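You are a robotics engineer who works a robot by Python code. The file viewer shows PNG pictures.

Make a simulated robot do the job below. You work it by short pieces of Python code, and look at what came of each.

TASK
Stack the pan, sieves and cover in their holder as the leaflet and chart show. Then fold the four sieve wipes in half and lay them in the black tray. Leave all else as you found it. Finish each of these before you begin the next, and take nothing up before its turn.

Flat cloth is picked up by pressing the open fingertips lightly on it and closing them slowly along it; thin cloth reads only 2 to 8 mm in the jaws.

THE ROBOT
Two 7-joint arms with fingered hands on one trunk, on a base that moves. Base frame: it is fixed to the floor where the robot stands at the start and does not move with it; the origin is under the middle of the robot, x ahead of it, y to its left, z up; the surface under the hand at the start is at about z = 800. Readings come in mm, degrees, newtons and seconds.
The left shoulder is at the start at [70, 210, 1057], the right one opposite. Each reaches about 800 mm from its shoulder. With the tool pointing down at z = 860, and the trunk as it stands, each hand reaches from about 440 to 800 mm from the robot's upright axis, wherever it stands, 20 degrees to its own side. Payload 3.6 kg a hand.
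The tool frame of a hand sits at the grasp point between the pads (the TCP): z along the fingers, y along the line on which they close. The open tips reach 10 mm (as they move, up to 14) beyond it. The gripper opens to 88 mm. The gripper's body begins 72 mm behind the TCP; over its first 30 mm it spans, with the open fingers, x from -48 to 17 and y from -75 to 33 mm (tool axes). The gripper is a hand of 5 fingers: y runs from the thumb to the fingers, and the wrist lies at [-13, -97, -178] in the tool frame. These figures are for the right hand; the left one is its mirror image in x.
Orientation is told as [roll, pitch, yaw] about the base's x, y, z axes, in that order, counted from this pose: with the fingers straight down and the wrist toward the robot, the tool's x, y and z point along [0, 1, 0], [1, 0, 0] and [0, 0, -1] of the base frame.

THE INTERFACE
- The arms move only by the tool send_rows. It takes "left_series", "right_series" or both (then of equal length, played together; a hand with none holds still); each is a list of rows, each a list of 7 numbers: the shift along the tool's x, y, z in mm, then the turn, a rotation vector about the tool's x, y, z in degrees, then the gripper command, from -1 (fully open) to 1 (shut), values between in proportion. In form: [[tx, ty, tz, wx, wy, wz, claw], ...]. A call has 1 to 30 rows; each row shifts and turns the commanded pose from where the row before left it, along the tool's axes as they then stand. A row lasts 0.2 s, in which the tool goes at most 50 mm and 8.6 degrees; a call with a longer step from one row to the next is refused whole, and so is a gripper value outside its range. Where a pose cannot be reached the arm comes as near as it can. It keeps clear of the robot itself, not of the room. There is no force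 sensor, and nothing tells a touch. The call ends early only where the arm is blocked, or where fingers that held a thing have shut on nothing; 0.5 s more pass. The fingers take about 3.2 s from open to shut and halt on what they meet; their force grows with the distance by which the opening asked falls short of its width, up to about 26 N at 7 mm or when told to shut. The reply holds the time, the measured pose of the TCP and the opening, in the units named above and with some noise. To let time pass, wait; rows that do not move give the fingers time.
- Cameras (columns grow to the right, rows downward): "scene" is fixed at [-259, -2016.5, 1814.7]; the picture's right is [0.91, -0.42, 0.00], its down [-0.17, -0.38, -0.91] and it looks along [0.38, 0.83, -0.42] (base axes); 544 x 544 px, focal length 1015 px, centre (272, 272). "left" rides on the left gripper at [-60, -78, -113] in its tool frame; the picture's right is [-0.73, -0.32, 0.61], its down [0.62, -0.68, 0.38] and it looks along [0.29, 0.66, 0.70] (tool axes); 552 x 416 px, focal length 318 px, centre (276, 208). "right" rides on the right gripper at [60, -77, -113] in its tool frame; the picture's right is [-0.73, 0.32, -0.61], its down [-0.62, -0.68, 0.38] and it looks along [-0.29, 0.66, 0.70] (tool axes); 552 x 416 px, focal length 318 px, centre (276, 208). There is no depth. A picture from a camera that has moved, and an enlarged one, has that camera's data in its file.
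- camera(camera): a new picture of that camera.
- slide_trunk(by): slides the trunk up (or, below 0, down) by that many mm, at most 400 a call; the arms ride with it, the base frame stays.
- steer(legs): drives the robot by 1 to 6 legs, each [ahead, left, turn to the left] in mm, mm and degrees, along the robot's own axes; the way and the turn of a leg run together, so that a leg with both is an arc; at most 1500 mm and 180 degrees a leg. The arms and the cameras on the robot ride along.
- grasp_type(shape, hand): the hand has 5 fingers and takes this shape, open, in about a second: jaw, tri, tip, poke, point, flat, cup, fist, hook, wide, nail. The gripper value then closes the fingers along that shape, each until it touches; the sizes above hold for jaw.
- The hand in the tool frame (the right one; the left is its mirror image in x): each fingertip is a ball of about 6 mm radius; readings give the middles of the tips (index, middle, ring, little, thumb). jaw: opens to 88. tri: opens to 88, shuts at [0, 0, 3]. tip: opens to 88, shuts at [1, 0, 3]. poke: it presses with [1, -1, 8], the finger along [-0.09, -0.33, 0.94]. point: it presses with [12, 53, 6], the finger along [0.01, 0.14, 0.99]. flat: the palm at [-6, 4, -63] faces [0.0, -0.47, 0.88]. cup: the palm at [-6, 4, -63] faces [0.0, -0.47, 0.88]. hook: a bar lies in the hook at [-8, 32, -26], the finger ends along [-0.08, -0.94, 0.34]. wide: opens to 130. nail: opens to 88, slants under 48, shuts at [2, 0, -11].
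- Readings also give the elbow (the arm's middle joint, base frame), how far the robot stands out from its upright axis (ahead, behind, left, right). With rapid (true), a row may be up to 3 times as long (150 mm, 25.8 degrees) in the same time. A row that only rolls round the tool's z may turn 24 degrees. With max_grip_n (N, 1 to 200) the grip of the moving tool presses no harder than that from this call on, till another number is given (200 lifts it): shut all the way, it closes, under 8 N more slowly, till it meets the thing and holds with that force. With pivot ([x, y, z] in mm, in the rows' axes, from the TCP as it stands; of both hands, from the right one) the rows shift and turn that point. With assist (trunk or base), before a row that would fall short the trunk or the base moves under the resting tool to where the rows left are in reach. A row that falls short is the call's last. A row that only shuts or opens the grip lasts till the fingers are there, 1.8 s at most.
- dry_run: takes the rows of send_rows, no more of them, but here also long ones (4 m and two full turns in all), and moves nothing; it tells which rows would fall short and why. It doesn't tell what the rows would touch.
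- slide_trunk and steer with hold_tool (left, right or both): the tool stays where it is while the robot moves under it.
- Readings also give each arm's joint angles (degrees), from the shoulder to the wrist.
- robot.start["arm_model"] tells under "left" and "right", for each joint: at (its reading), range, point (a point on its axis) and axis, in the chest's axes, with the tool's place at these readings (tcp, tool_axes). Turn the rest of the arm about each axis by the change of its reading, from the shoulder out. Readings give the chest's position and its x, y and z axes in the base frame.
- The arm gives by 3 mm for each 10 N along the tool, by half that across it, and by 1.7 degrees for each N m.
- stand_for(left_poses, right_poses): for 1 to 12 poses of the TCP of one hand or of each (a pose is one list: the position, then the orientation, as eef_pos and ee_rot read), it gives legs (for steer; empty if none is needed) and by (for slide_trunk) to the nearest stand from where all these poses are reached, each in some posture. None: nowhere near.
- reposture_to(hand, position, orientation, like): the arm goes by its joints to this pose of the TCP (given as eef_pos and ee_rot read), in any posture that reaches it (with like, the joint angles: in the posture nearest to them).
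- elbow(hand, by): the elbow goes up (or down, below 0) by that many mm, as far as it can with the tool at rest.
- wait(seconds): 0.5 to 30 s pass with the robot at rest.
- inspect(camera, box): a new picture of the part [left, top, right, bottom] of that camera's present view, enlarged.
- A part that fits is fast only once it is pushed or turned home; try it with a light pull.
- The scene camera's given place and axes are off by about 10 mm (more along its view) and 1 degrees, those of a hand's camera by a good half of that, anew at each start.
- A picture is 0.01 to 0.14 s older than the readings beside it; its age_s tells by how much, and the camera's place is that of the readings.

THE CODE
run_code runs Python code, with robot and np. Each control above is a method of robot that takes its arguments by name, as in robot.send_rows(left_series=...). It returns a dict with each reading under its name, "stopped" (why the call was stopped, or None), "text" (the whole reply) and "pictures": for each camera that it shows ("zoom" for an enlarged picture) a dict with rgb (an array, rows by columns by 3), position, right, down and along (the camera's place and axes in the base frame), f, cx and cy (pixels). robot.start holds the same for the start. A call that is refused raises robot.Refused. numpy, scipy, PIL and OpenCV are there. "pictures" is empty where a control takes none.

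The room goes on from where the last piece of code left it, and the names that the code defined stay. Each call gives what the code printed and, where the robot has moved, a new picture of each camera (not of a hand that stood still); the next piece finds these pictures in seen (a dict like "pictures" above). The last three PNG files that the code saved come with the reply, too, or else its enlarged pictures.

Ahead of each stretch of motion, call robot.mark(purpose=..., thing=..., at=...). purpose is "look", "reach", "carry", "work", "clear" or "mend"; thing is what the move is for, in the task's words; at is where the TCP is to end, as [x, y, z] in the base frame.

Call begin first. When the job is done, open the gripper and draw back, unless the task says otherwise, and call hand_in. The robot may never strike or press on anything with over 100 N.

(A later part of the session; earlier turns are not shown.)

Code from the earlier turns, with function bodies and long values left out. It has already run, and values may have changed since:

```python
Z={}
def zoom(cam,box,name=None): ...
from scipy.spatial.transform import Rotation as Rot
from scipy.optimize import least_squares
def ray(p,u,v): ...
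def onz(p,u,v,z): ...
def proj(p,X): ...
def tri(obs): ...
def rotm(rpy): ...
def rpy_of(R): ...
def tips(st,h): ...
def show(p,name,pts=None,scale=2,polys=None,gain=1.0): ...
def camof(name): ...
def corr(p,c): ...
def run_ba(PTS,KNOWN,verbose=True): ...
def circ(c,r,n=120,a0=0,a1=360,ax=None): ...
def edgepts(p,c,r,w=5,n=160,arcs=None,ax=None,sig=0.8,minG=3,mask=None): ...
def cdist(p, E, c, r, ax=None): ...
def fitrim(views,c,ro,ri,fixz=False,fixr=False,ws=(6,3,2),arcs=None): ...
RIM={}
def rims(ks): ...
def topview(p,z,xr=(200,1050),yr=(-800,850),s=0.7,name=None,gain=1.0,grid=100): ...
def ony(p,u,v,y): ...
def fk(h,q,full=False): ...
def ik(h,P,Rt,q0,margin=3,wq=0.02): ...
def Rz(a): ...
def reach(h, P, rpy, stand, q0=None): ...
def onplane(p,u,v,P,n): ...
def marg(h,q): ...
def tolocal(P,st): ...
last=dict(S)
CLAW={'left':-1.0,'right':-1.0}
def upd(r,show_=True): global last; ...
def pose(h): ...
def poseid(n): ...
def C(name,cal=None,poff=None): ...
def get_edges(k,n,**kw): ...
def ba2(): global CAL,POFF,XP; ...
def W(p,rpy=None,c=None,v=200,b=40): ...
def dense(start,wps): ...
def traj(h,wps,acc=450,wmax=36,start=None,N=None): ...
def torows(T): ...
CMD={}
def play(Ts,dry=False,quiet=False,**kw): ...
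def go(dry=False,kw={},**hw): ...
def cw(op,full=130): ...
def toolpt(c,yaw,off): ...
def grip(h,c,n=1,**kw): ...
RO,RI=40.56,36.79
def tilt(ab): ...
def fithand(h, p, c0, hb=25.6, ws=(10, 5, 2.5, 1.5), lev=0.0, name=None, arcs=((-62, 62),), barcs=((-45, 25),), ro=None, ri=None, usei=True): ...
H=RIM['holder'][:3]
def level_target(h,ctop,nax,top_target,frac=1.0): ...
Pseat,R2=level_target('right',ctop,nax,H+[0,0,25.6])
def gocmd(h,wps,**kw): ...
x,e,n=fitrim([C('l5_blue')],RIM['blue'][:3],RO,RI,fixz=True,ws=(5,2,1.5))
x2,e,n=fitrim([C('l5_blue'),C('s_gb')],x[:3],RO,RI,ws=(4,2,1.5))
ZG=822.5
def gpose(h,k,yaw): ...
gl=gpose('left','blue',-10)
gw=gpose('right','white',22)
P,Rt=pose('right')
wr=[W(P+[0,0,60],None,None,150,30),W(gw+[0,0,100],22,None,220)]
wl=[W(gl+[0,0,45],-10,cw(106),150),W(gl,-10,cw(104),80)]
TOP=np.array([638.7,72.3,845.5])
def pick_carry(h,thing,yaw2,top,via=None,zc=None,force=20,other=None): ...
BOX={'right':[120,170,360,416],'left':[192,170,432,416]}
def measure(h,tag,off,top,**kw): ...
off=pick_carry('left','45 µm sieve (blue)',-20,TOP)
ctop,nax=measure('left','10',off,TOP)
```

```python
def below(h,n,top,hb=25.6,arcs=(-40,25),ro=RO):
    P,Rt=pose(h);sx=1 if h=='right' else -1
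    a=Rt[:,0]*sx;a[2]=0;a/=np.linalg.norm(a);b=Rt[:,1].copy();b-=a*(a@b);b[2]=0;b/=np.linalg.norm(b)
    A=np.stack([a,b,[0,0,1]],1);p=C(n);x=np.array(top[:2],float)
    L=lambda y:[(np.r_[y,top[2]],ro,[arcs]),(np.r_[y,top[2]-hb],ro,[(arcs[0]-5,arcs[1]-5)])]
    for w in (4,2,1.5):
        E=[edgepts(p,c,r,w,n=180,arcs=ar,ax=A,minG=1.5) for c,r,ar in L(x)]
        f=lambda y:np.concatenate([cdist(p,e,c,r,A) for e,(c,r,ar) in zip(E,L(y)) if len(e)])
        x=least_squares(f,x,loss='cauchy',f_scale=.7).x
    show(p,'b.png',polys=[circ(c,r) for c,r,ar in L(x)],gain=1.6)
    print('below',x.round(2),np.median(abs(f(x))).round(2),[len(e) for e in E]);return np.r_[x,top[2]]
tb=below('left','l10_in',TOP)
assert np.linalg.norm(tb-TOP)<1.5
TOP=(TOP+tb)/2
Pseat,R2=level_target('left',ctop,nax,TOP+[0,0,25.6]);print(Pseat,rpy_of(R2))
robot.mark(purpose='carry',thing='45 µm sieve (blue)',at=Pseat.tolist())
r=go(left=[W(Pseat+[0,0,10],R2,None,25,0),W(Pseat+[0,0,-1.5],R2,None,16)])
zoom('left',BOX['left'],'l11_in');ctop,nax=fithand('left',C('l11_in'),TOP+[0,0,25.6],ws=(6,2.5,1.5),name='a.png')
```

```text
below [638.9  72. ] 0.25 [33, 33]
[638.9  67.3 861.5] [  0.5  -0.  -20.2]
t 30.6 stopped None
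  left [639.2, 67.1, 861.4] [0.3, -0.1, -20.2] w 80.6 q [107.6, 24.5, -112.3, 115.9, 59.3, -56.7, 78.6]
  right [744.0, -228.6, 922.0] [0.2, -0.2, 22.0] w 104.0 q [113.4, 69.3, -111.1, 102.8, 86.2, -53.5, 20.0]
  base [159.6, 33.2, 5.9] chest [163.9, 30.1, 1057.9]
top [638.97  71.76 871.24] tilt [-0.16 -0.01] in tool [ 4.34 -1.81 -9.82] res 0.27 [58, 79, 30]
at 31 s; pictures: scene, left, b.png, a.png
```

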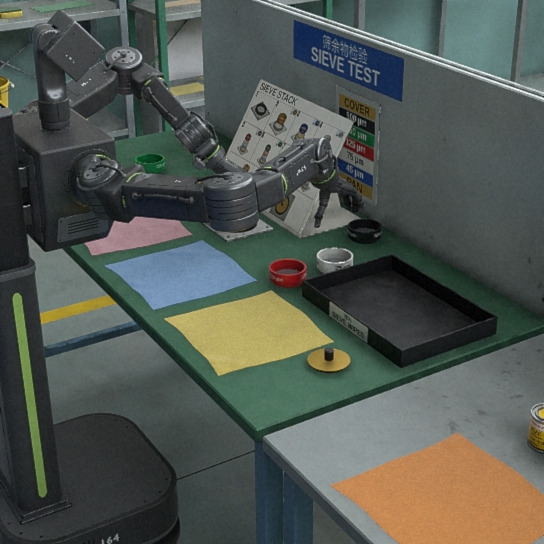

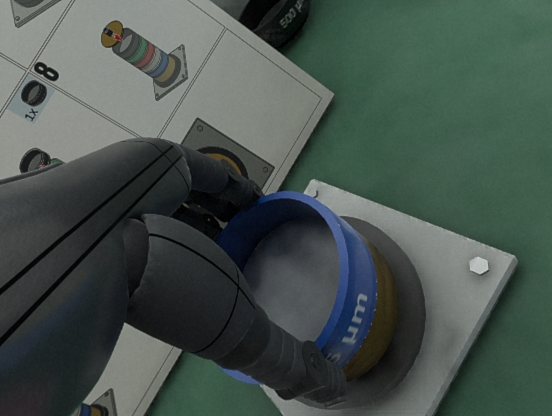

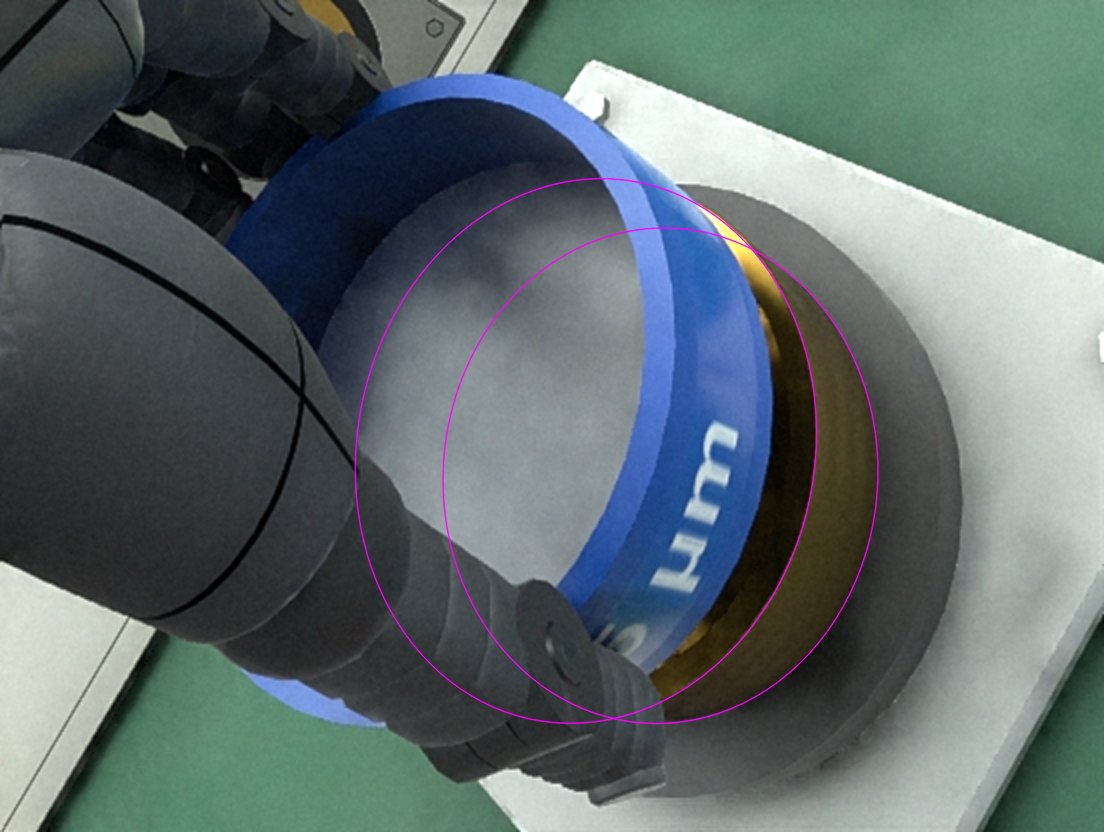

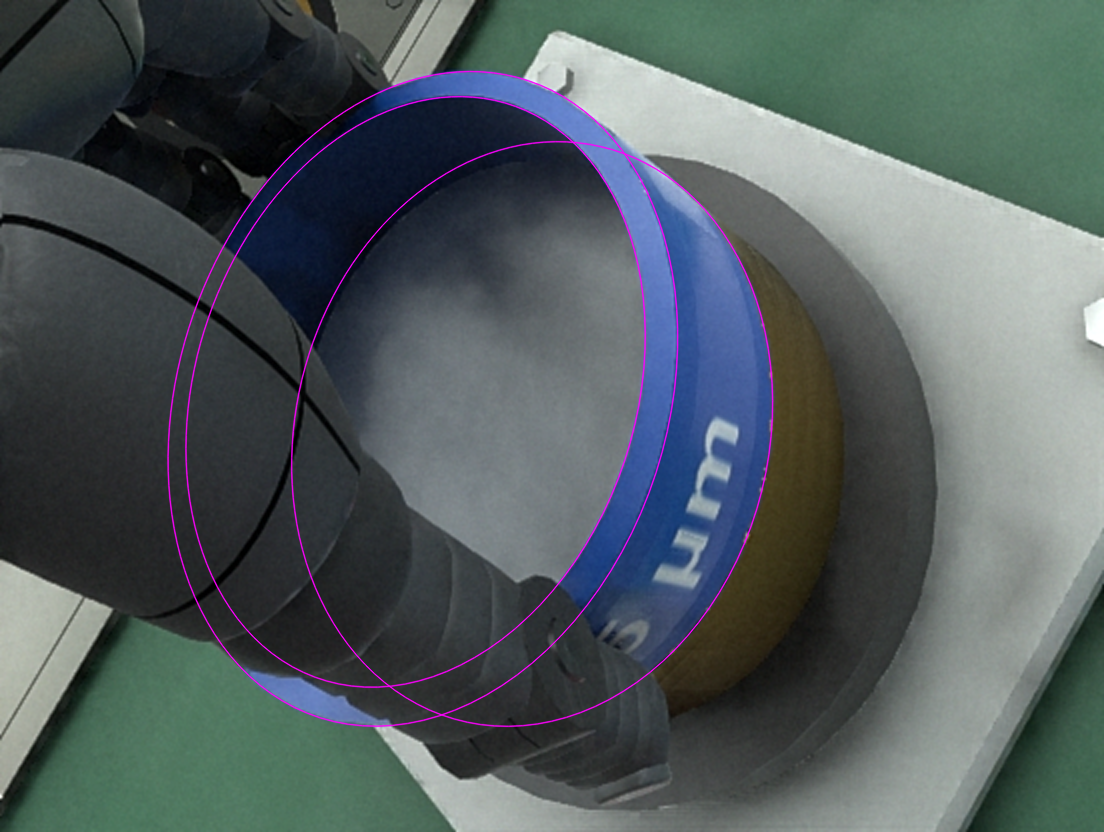

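```python
robot.mark(purpose='work',thing='45 µm sieve (blue)',at=Pseat.tolist())
r=gocmd('left',[W(Pseat+[0,0,-9.5],R2,None,14)])
zoom('left',BOX['left'],'l12_in');ct,na=fithand('left',C('l12_in'),TOP+[0,0,25.6],ws=(6,2.5,1.5))
zt=last['left_eef_pos'][2]
r=gocmd('left',[W(np.r_[Pseat[:2],zt+2.6],R2,None,18)])
zoom('left',BOX['left'],'l13_in');ct,na=fithand('left',C('l13_in'),TOP+[0,0,26.6],ws=(6,2.5,1.5),name='a.png')
print(CMD['left'][0])
tb=below('left','l13_in',TOP,arcs=(-30,15))
```

```text
t 31.9 stopped None
  left [639.3, 66.8, 860.2] [0.4, -0.4, -20.2] w 80.6 q [107.2, 24.4, -112.4, 115.6, 58.8, -56.6, 78.7]
  right [743.3, -228.5, 922.2] [0.2, -0.2, 22.0] w 104.0 q [113.2, 69.1, -111.2, 102.5, 86.3, -53.4, 19.9]
  base [159.5, 33.2, 5.9] chest [162.0, 30.1, 1058.0]
top [638.88  71.77 871.28] tilt [-0.25 -0.22] in tool [  4.6   -2.04 -11.06] res 0.29 [56, 84, 28]
t 33.2 stopped None
  left [638.7, 67.1, 862.0] [0.3, 0.0, -20.2] w 80.8 q [107.6, 24.6, -112.0, 116.1, 59.5, -57.0, 78.5]
  right [744.7, -228.6, 921.8] [0.2, -0.1, 22.0] w 104.0 q [113.5, 69.3, -111.1, 102.8, 86.2, -53.6, 20.0]
  base [159.6, 33.2, 5.9] chest [164.7, 30.2, 1057.7]
top [638.34  71.66 871.61] tilt [-0.11  0.16] in tool [ 4.2  -1.91 -9.59] res 0.3 [57, 80, 31]
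[638.9  67.3 862.8]
below [638.6  71.8] 0.49 [19, 18]
at 33 s; pictures: scene, a.png, b.png
```

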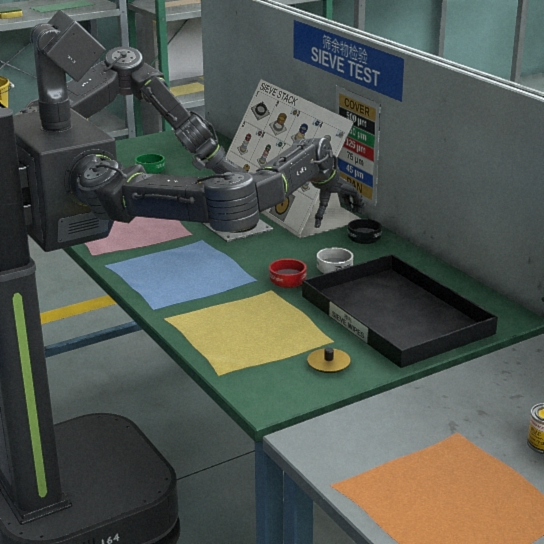

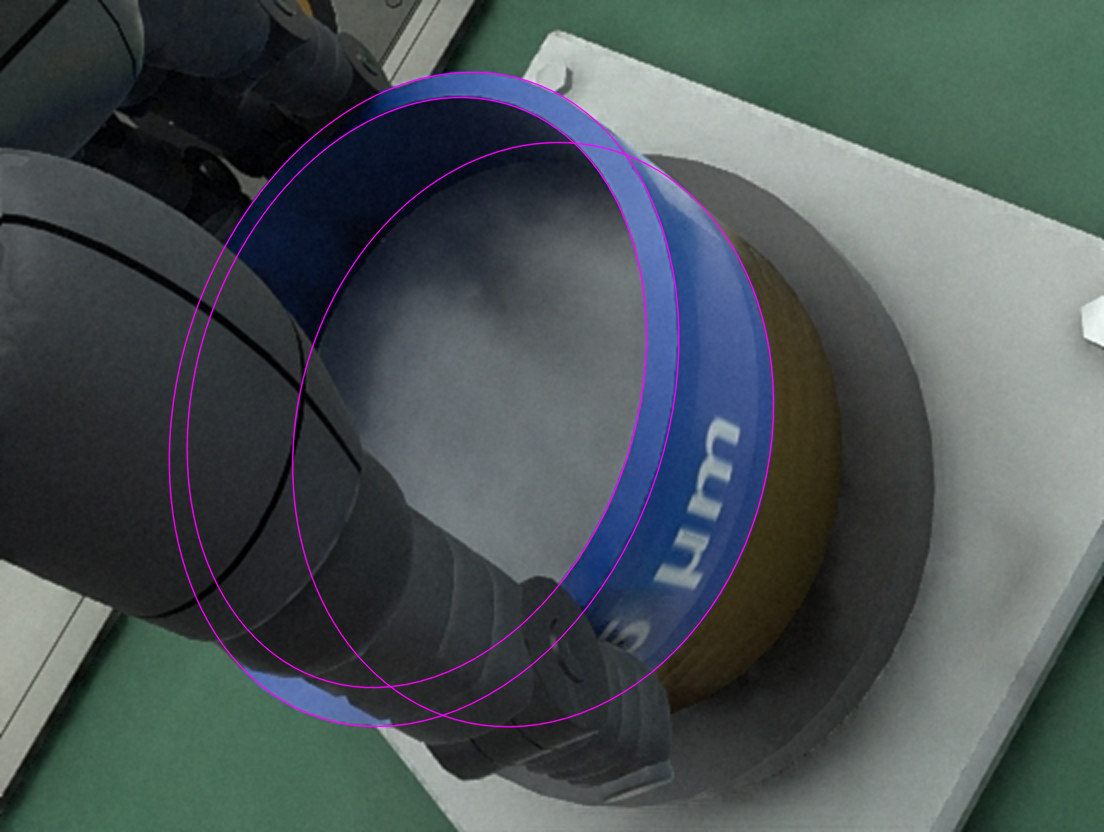

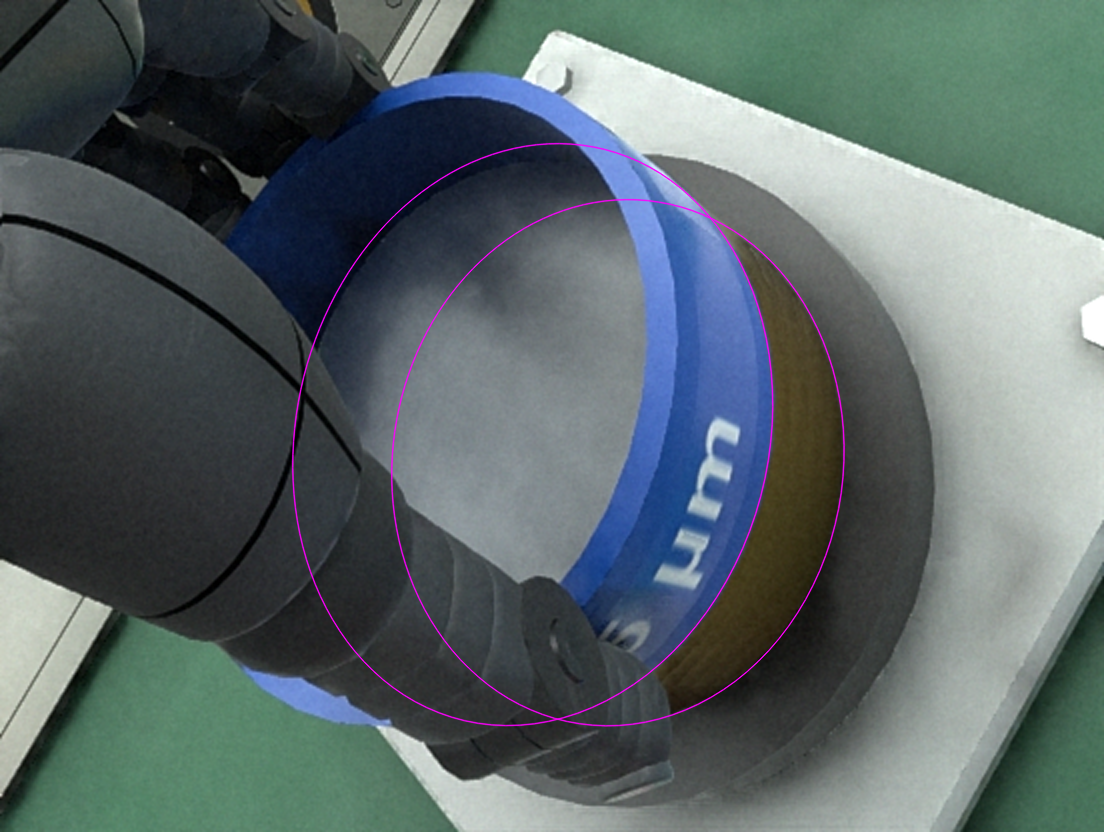

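```python
r=gocmd('left',[W(np.r_[Pseat[:2],865.3],R2,None,14)])
zoom('left',BOX['left'],'l14_in');ct,na=fithand('left',C('l14_in'),TOP+[0,0,27.6],ws=(8,2.5,1.5))
show(C('l14_in'),'a.png',gain=2,polys=[circ(TOP,RO),circ(H,RO)])
```

```text
t 33.9 stopped None
  left [639.2, 67.3, 864.5] [0.3, 0.0, -20.2] w 80.8 q [107.8, 24.7, -111.8, 116.0, 60.1, -57.1, 78.2]
  right [744.5, -228.6, 921.9] [0.2, -0.1, 22.0] w 104.0 q [113.4, 69.3, -111.1, 102.8, 86.2, -53.5, 20.0]
  base [159.6, 33.2, 5.9] chest [164.5, 30.2, 1057.8]
top [638.84  71.91 874.26] tilt [-0.25  0.17] in tool [ 4.25 -1.93 -9.74] res 0.28 [59, 80, 31]
at 34 s; pictures: scene, a.png
```

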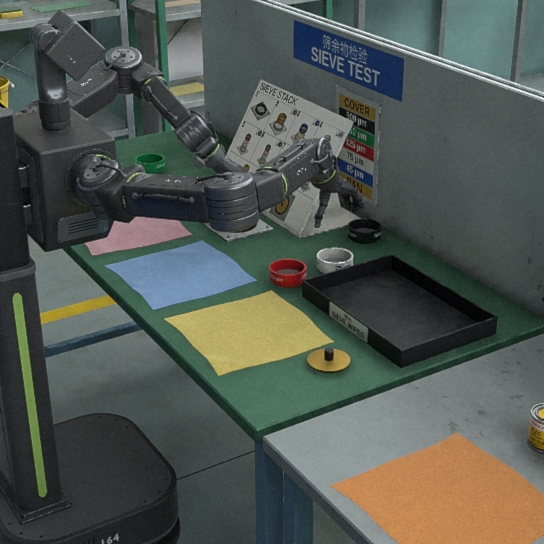

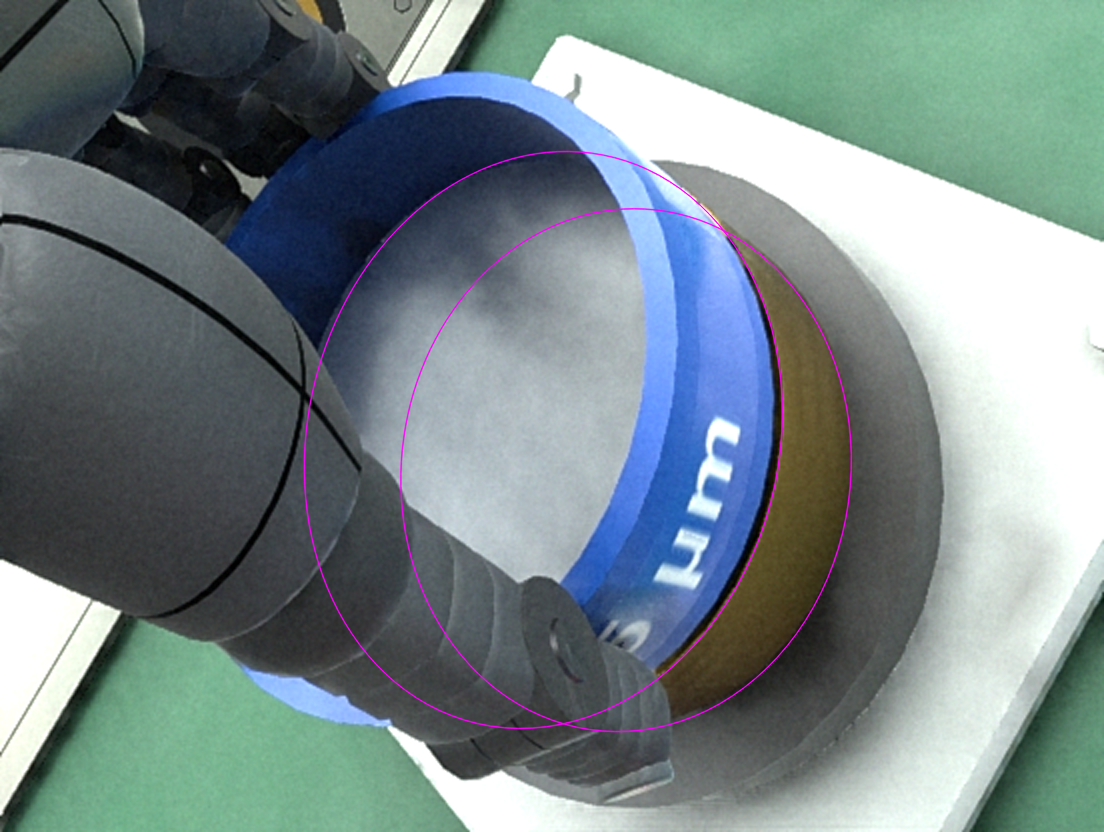

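```python
robot.mark(purpose='work',thing='45 µm sieve (blue)',at=Pseat.tolist())
r=gocmd('left',[W(Pseat+[0,0,-1.2],R2,None,16)],quiet=True)
robot.mark(purpose='clear',thing='45 µm sieve (blue)',at=(Pseat+[0,0,60]).tolist())
r=grip('left',cw(104))
zoom('left',BOX['left'],'l15_in');ct,na=fithand('left',C('l15_in'),TOP+[0,0,25.6],ws=(6,2.5,1.5))
TOP=np.r_[ct[:2],871.2]
x,e,n=fitrim([C('r9_white')],RIM['white'][:3],RO,RI,fixz=True,ws=(5,2,1.5));print('white',x,e,n,RIM['white'])
RIM['white'][:2]=x[:2]
gw=gpose('right','white',22);gg=gpose('left','green',10)
P,Rt=pose('left')
wl=[W(P+[0,0,55],None,None,150,30),W(gg+[0,0,105],10,None,230)]
wr=[W(gw+[0,0,45],22,None,120),W(gw,22,cw(104),70)]
go(dry=True,right=wr,left=wl)
robot.mark(purpose='reach',thing='75 µm sieve (white)',at=gw.tolist())
r=go(right=wr,left=wl)
zoom('right',BOX['right'],'r16_in');ct,na=fithand('right',C('r16_in'),RIM['white'][:3],ws=(5,2.5,1.5),name='a.png')
```

```text
t 36.5 stopped None
  left [639.4, 67.0, 859.8] [0.3, 0.0, -20.2] w 102.4 q [107.2, 24.6, -112.1, 115.9, 59.2, -57.0, 78.5]
  right [744.4, -228.5, 921.7] [0.2, -0.1, 22.0] w 104.0 q [113.4, 69.3, -111.1, 102.8, 86.2, -53.5, 20.0]
  base [159.6, 33.2, 5.9] chest [164.5, 30.2, 1057.8]
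[[-4.5, 57.3, -2.1], [10.2, 57.9, -1.2], [23.4, 57.5, -3.5], [35.7, 50.8, -17.6], [-0.3, -58.0, -3.3]]
top [638.79  72.06 871.33] tilt [-0.29 -0.05] in tool [  4.6   -2.32 -11.51] res 0.27 [58, 87, 30]
white [ 743.5 -232.2  832.8   40.5   36.8] 0.244523646341949 321 [ 744.  -232.1  832.8   40.6   36.8]
dry 15 every row is in reach
left fingertips at the last pose, as now bent (base frame): [[639.0, 543.0, 930.0], [637.0, 558.0, 929.0], [635.0, 572.0, 932.0], [626.0, 582.0, 946.0], [525.0, 528.0, 931.0]]
right fingertips at the last pose, as now bent (base frame): [[796.0, -202.0, 825.0], [801.0, -215.0, 825.0], [806.0, -228.0, 827.0], [807.0, -241.0, 843.0], [690.0, -250.0, 826.0]]
t 40.2 stopped None
  left [582.1, 538.7, 927.0] [0.0, -0.1, 10.1] w 103.0 q [120.0, 92.3, -110.4, 108.1, 78.5, -64.6, 22.2]
  right [743.7, -227.8, 822.9] [0.1, -0.1, 22.0] w 104.0 q [103.6, 68.2, -117.4, 102.3, 76.2, -39.6, 25.7]
  base [159.6, 33.2, 5.9] chest [163.6, 31.6, 1058.2]
top [ 743.45 -232.34  832.69] tilt [0.04 0.08] in tool [-4.1  -1.92 -9.8 ] res 0.25 [71, 86, 34]
at 40 s; pictures: scene, right, left, a.png
```

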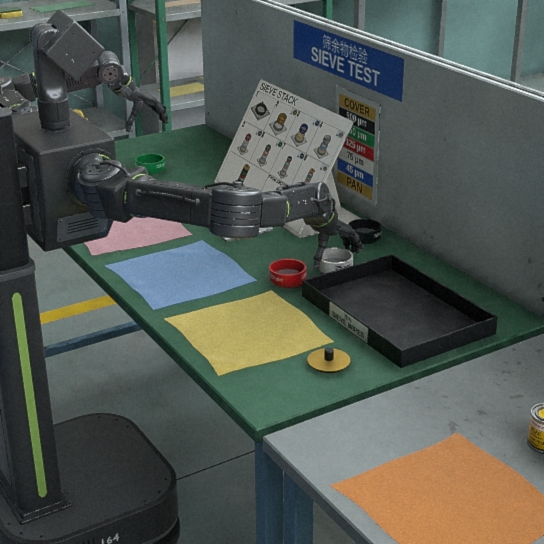

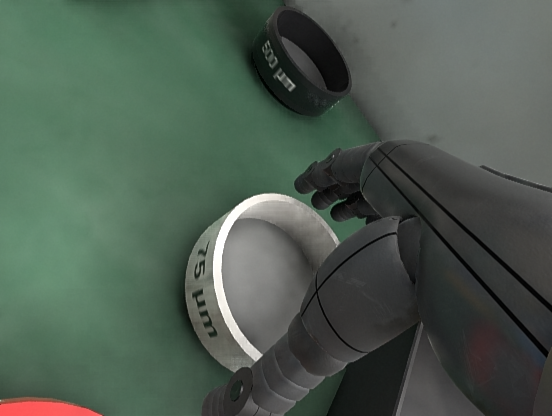

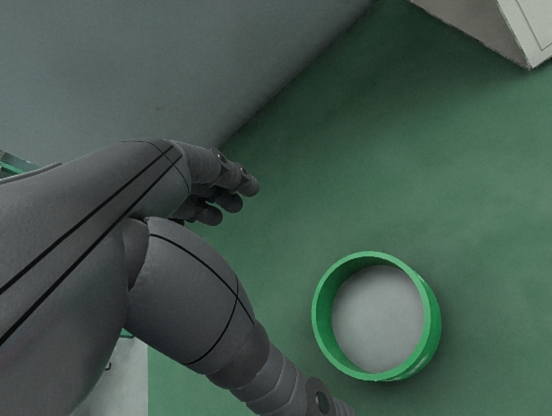

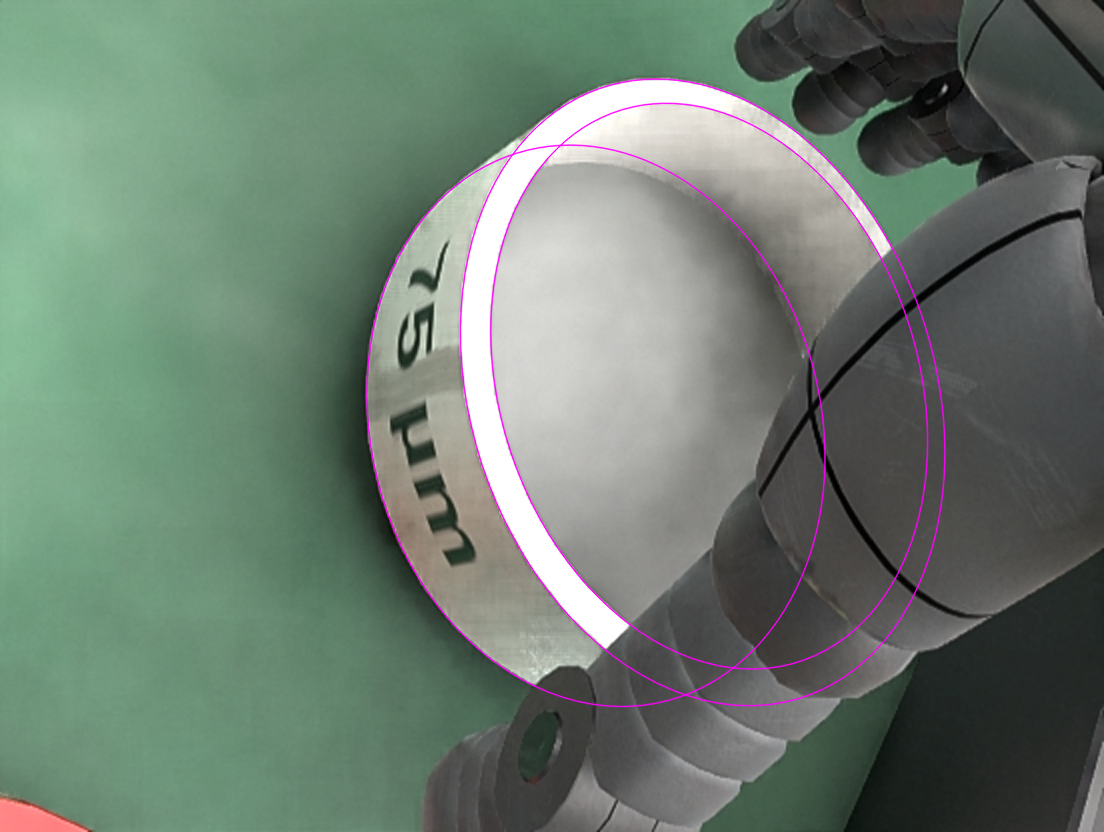

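```python
Z['l16']=seen['left'];Z['r16']=seen['right']
zoom('left',[290,235,470,395],'l16_green');zoom('right',[230,0,430,170],'r16_black')
def pick_carry(h,thing,yaw2,top,via=None,force=20,other=None,off=None,hgt=33,lift=70):
    CMD[h]=pose(h)
    r=grip(h,cw(60),max_grip_n=force)
    P,Rt=CMD[h];off=np.array([-4.3 if h=='right' else 4.3,-1.8,-9.5]) if off is None else off
    hov=toolpt(top+[0,0,hgt+7],yaw2,off);zc=hov[2]+20
    src=via[-1]['p'] if via else P
    d=(src-hov)[:2];d/=np.linalg.norm(d)
    w=[W([P[0],P[1],min(zc,P[2]+lift)],None,None,150,35)]+(via or [])+[W(np.r_[hov[:2]+d*100,zc],yaw2,None,210,50),W(np.r_[hov[:2],zc],yaw2,None,180,18),W(hov,yaw2,None,70)]
    robot.mark(purpose='carry',thing=thing,at=toolpt(top+[0,0,hgt-7.4],yaw2,off).tolist())
    Ts={h:traj(h,w,start=(P,Rt,CLAW[h]))}
    if other: Ts.update({k:traj(k,v) for k,v in other.items()})
    r=play(Ts);print(r[h+'_fingertips'])
    return off
off=pick_carry('right','75 µm sieve (white)',25,TOP)
ctop,nax=measure('right','17',off,TOP)
tb=below('right','r17_in',TOP)
```

```text
t 41.8 stopped None
  left [582.0, 539.2, 927.3] [0.0, -0.1, 10.1] w 103.0 q [120.0, 92.2, -110.4, 108.0, 78.5, -64.6, 22.1]
  right [743.4, -227.7, 823.5] [0.1, 0.0, 22.0] w 81.0 q [103.7, 68.1, -117.4, 102.2, 76.3, -39.7, 25.6]
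  base [159.6, 33.2, 5.9] chest [163.2, 31.7, 1058.2]
[[5.5, 41.5, 3.3], [-10.0, 43.1, 3.3], [-23.0, 39.7, -0.2], [-36.0, 35.9, -10.3], [-0.4, -44.5, 2.8]]
t 45.9 stopped None
  left [582.1, 539.7, 927.2] [0.0, -0.1, 10.1] w 103.0 q [120.1, 92.3, -110.3, 108.1, 78.5, -64.8, 22.1]
  right [638.1, 76.3, 900.2] [-0.4, 0.1, 25.2] w 81.2 q [110.1, 27.9, -107.4, 118.1, 64.6, -64.5, 80.1]
  base [159.6, 33.2, 5.9] chest [163.8, 32.7, 1057.8]
[[5.5, 42.5, 2.2], [-8.9, 43.1, 2.9], [-23.3, 41.3, 0.0], [-35.3, 35.7, -11.0], [-0.4, -44.5, 2.8]]
top [639.31  71.72 908.58] tilt [ 0.32 -0.44] in tool [-4.72 -0.88 -8.34] res 0.25 [67, 84, 32]
below [638.6  71.6] 0.44 [26, 29]
at 46 s; pictures: scene, right, a.png, c.png, b.png
```

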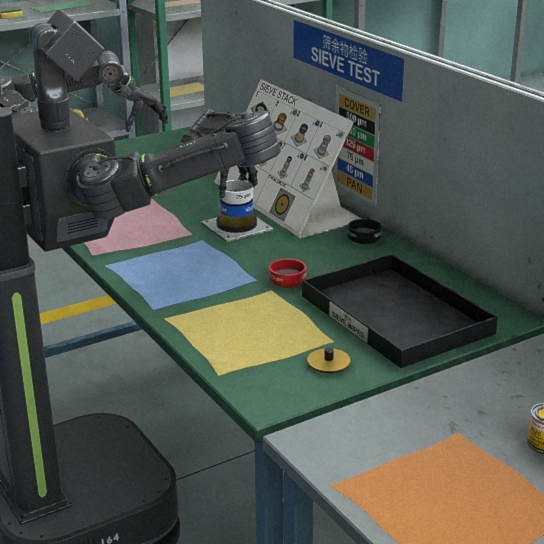

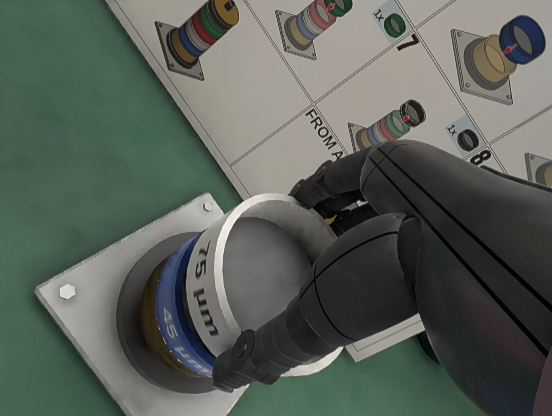

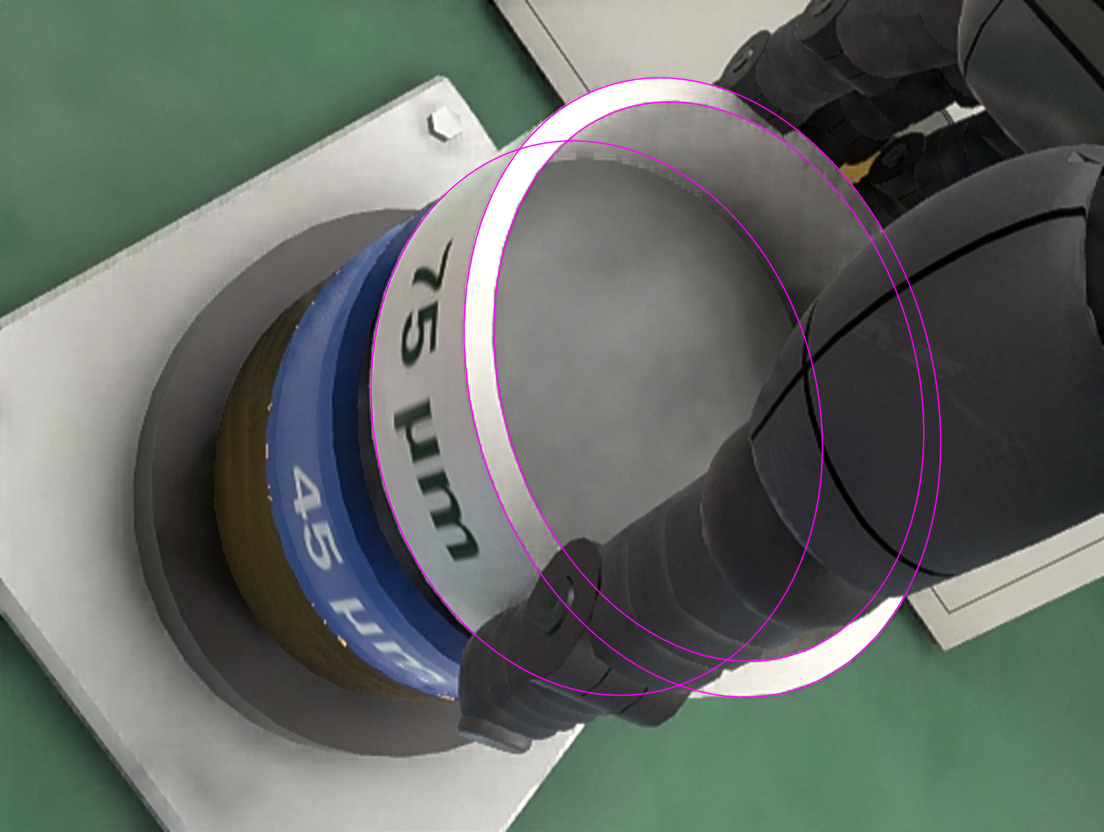

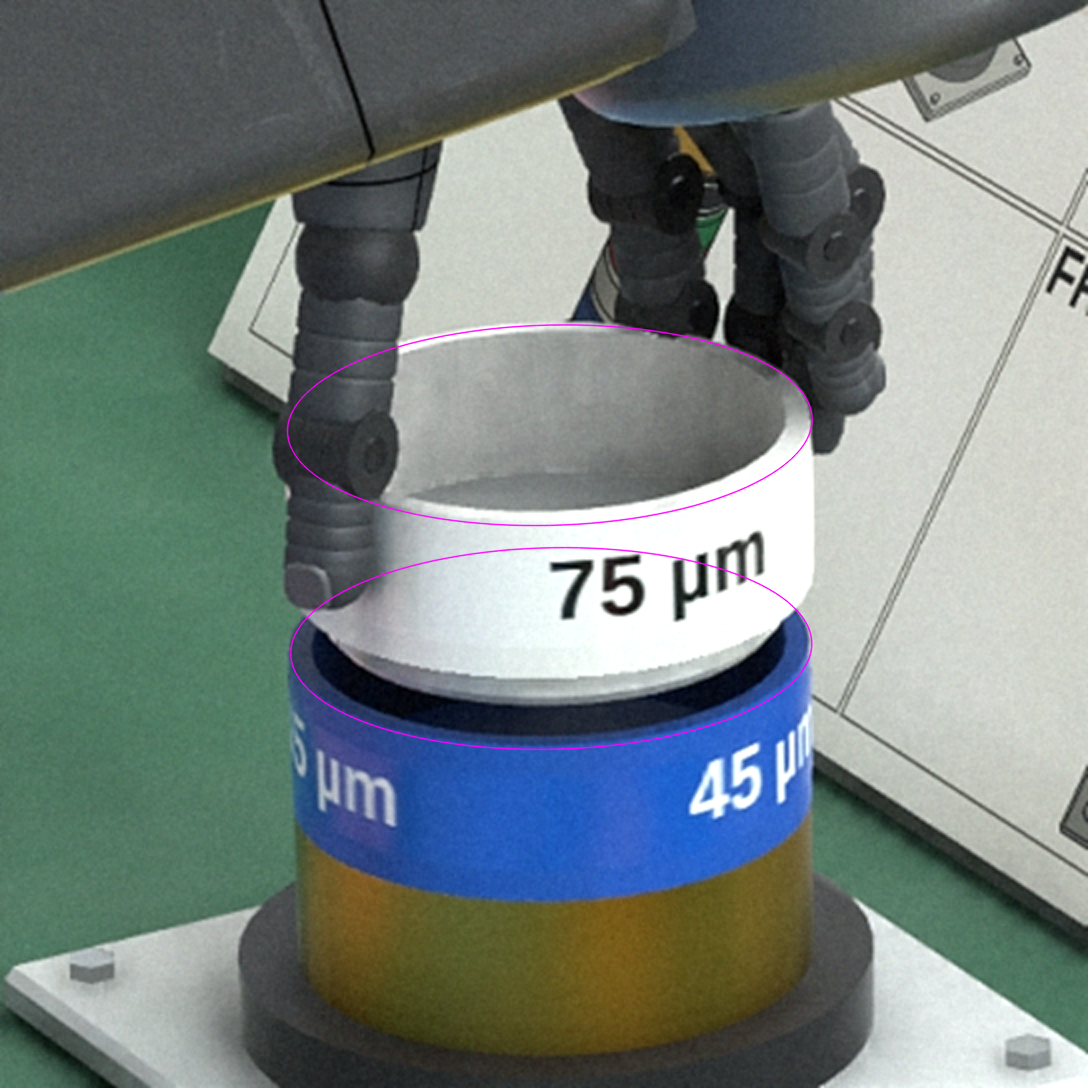

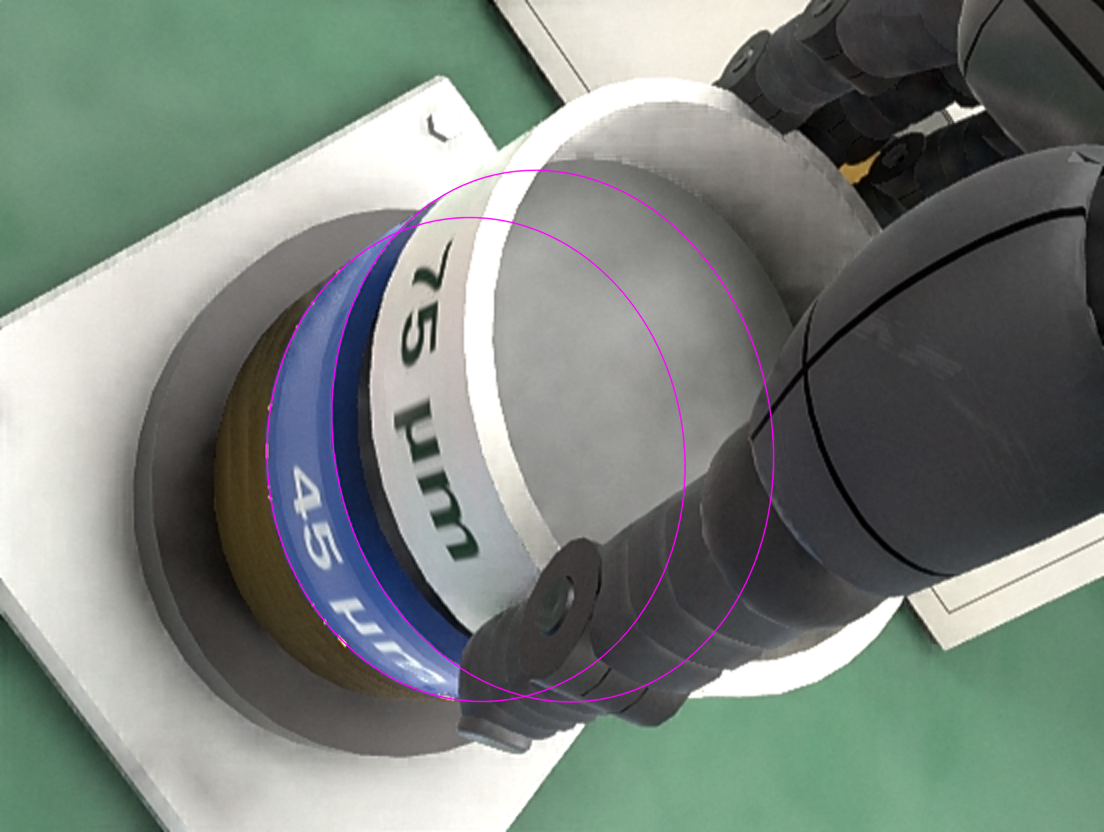

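```python
def seat(h,thing,tag,ctop,nax,top,hb=25.7,**kw):
    Pseat,R2=level_target(h,ctop,nax,top+[0,0,hb])
    robot.mark(purpose='carry',thing=thing,at=Pseat.tolist())
    r=go(**{h:[W(Pseat+[0,0,9],R2,None,25,2),W(Pseat+[0,0,-1.8],R2,None,18)]})
    n=h[0]+tag+'_in';zoom(h,BOX[h],n);ct,na=fithand(h,C(n),top+[0,0,hb],ws=(6,2.5,1.5),name='a.png',**kw)
    ok=abs(ct[2]-top[2]-hb)<.9 and np.degrees(np.arccos(na[2]))<1.0 and np.linalg.norm(ct[:2]-top[:2])<1.5
    print('seated',ok,'dz',round(ct[2]-top[2],2))
    return ok,ct
def release(h,thing,op=104):
    robot.mark(purpose='clear',thing=thing,at=(pose(h)[0]+[0,0,50]).tolist())
    return grip(h,cw(op))
TOP=(TOP+tb)/2
ok,ct=seat('right','75 µm sieve (white)','18',ctop,nax,TOP)
assert ok
TOP=np.r_[ct[:2],TOP[2]+25.7]
release('right','75 µm sieve (white)')
gr=gpose('right','red',15)
P,Rt=pose('right')
wr=[W(P+[0,0,45],None,None,150,25),W([632,-40,P[2]+45],22,None,220,50),W(gr+[0,0,60],15,None,220,40),W(gr,15,None,80)]
go(dry=True,right=wr)
robot.mark(purpose='reach',thing='125 µm sieve (red)',at=gr.tolist())
r=go(right=wr)
zoom('right',BOX['right'],'r19_in');ct,na=fithand('right',C('r19_in'),RIM['red'][:3],ws=(5,2.5,1.5),name='b.png')
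```

```text
t 47.2 stopped None
  left [581.8, 539.6, 927.4] [0.0, -0.1, 10.1] w 103.0 q [120.1, 92.3, -110.3, 108.1, 78.5, -64.8, 22.1]
  right [637.4, 76.5, 888.7] [0.0, 0.4, 25.2] w 81.0 q [108.6, 27.9, -108.0, 118.0, 62.9, -64.0, 80.8]
  base [159.6, 33.2, 5.9] chest [163.3, 32.6, 1057.9]
top [638.63  71.96 897.6 ] tilt [ 0.21 -0.12] in tool [-4.63 -0.89 -8.89] res 0.28 [67, 83, 32]
seated True dz 26.4
t 48.7 stopped None
  left [582.1, 539.7, 927.2] [0.0, -0.1, 10.1] w 103.0 q [120.1, 92.3, -110.3, 108.1, 78.5, -64.8, 22.1]
  right [637.7, 76.3, 886.8] [-0.1, 0.5, 25.2] w 102.8 q [108.4, 27.9, -108.1, 118.0, 62.8, -64.0, 80.8]
  base [159.6, 33.2, 5.9] chest [163.7, 32.7, 1057.8]
[[5.8, 58.2, -2.1], [-9.6, 58.5, -1.2], [-23.2, 58.4, -4.7], [-36.8, 52.7, -19.9], [0.8, -57.8, -2.9]]
dry 14 every row is in reach
right fingertips at the last pose, as now bent (base frame): [[677.0, -213.0, 826.0], [681.0, -229.0, 825.0], [685.0, -241.0, 829.0], [683.0, -255.0, 844.0], [567.0, -248.0, 827.0]]
t 52.1 stopped None
  left [582.1, 539.0, 927.4] [0.0, -0.1, 10.1] w 103.0 q [120.0, 92.2, -110.4, 107.9, 78.6, -64.7, 22.1]
  right [622.5, -234.0, 823.8] [-0.1, 0.3, 15.2] w 103.0 q [105.4, 88.1, -117.6, 131.0, 56.8, -51.7, 45.1]
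  base [159.6, 33.2, 5.9] chest [163.0, 31.5, 1057.7]
top [ 622.71 -237.47  832.85] tilt [0.09 0.07] in tool [-3.42 -0.76 -9.04] res 0.25 [66, 89, 32]
at 52 s; pictures: scene, right, a.png, b.png
```

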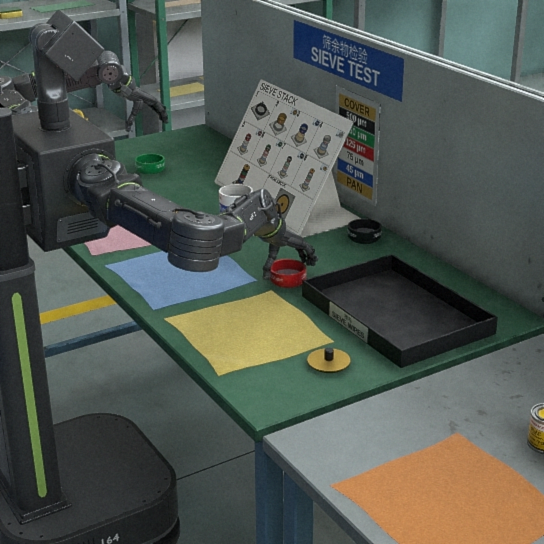

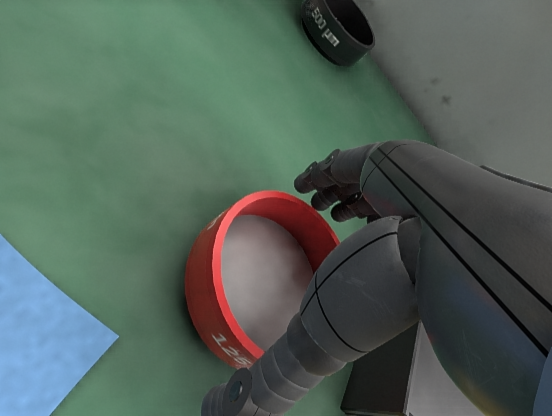

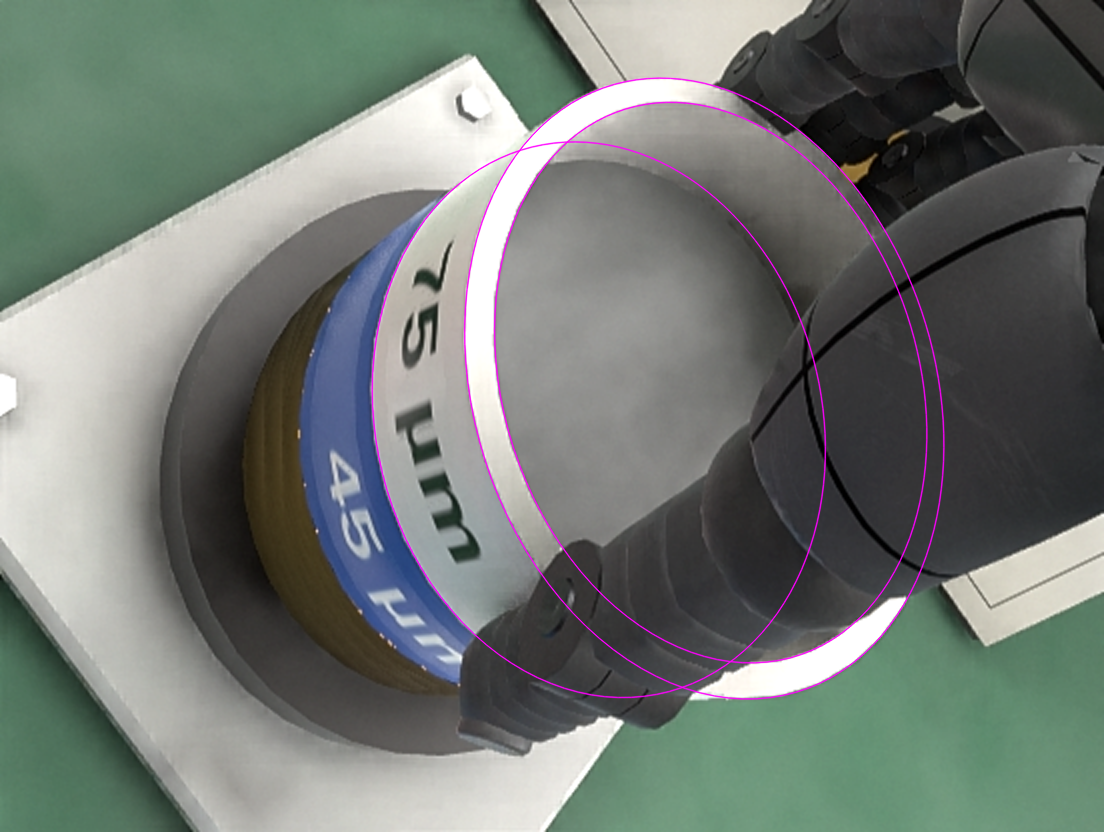

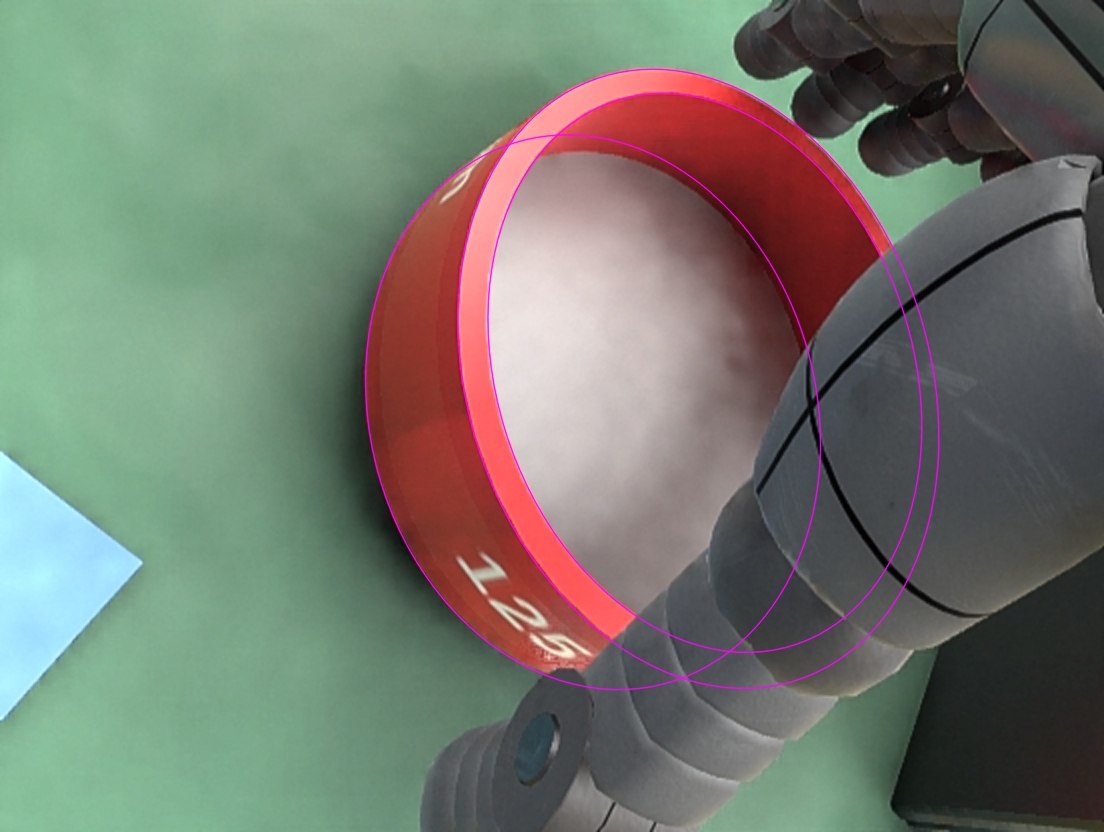

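```python
TOP[2]=897.4
off=pick_carry('right','125 µm sieve (red)',25,TOP,off=np.array([-4.5,-1,-8.2]))
ctop,nax=measure('right','20',off,TOP)
tb=below('right','r20_in',TOP);print(TOP)
```

```text
t 53.5 stopped None
  left [582.0, 539.1, 927.4] [0.0, -0.1, 10.1] w 103.0 q [120.0, 92.1, -110.4, 107.9, 78.6, -64.7, 22.1]
  right [622.7, -234.5, 824.9] [-0.1, 0.4, 15.2] w 80.2 q [105.5, 88.1, -117.4, 130.9, 57.2, -51.9, 44.7]
  base [159.6, 33.2, 5.9] chest [162.8, 31.6, 1057.8]
[[4.5, 39.9, 4.8], [-9.8, 41.1, 4.0], [-24.1, 38.3, -0.5], [-36.1, 33.2, -10.5], [1.3, -46.3, 2.2]]
t 56.8 stopped None
  left [582.0, 539.8, 927.1] [0.0, -0.1, 10.1] w 103.0 q [120.0, 92.3, -110.4, 108.2, 78.4, -64.6, 22.2]
  right [639.1, 76.4, 929.7] [-0.1, -0.3, 24.5] w 80.0 q [113.6, 28.3, -105.9, 117.5, 69.1, -65.2, 78.5]
  base [159.6, 33.2, 5.9] chest [163.7, 32.8, 1058.8]
[[4.5, 39.9, 4.8], [-10.0, 41.0, 3.2], [-23.1, 38.1, -0.3], [-36.1, 33.2, -10.5], [-0.3, -46.9, 2.8]]
top [634.79  71.78 944.25] tilt [-1.98  5.42] in tool [ -2.44  -5.76 -14.58] res 0.33 [27, 37, 32]
below [638.7  71.9] 0.26 [27, 33]
[638.6  72.  897.4]
at 57 s; pictures: scene, right, a.png, c.png, b.png
```

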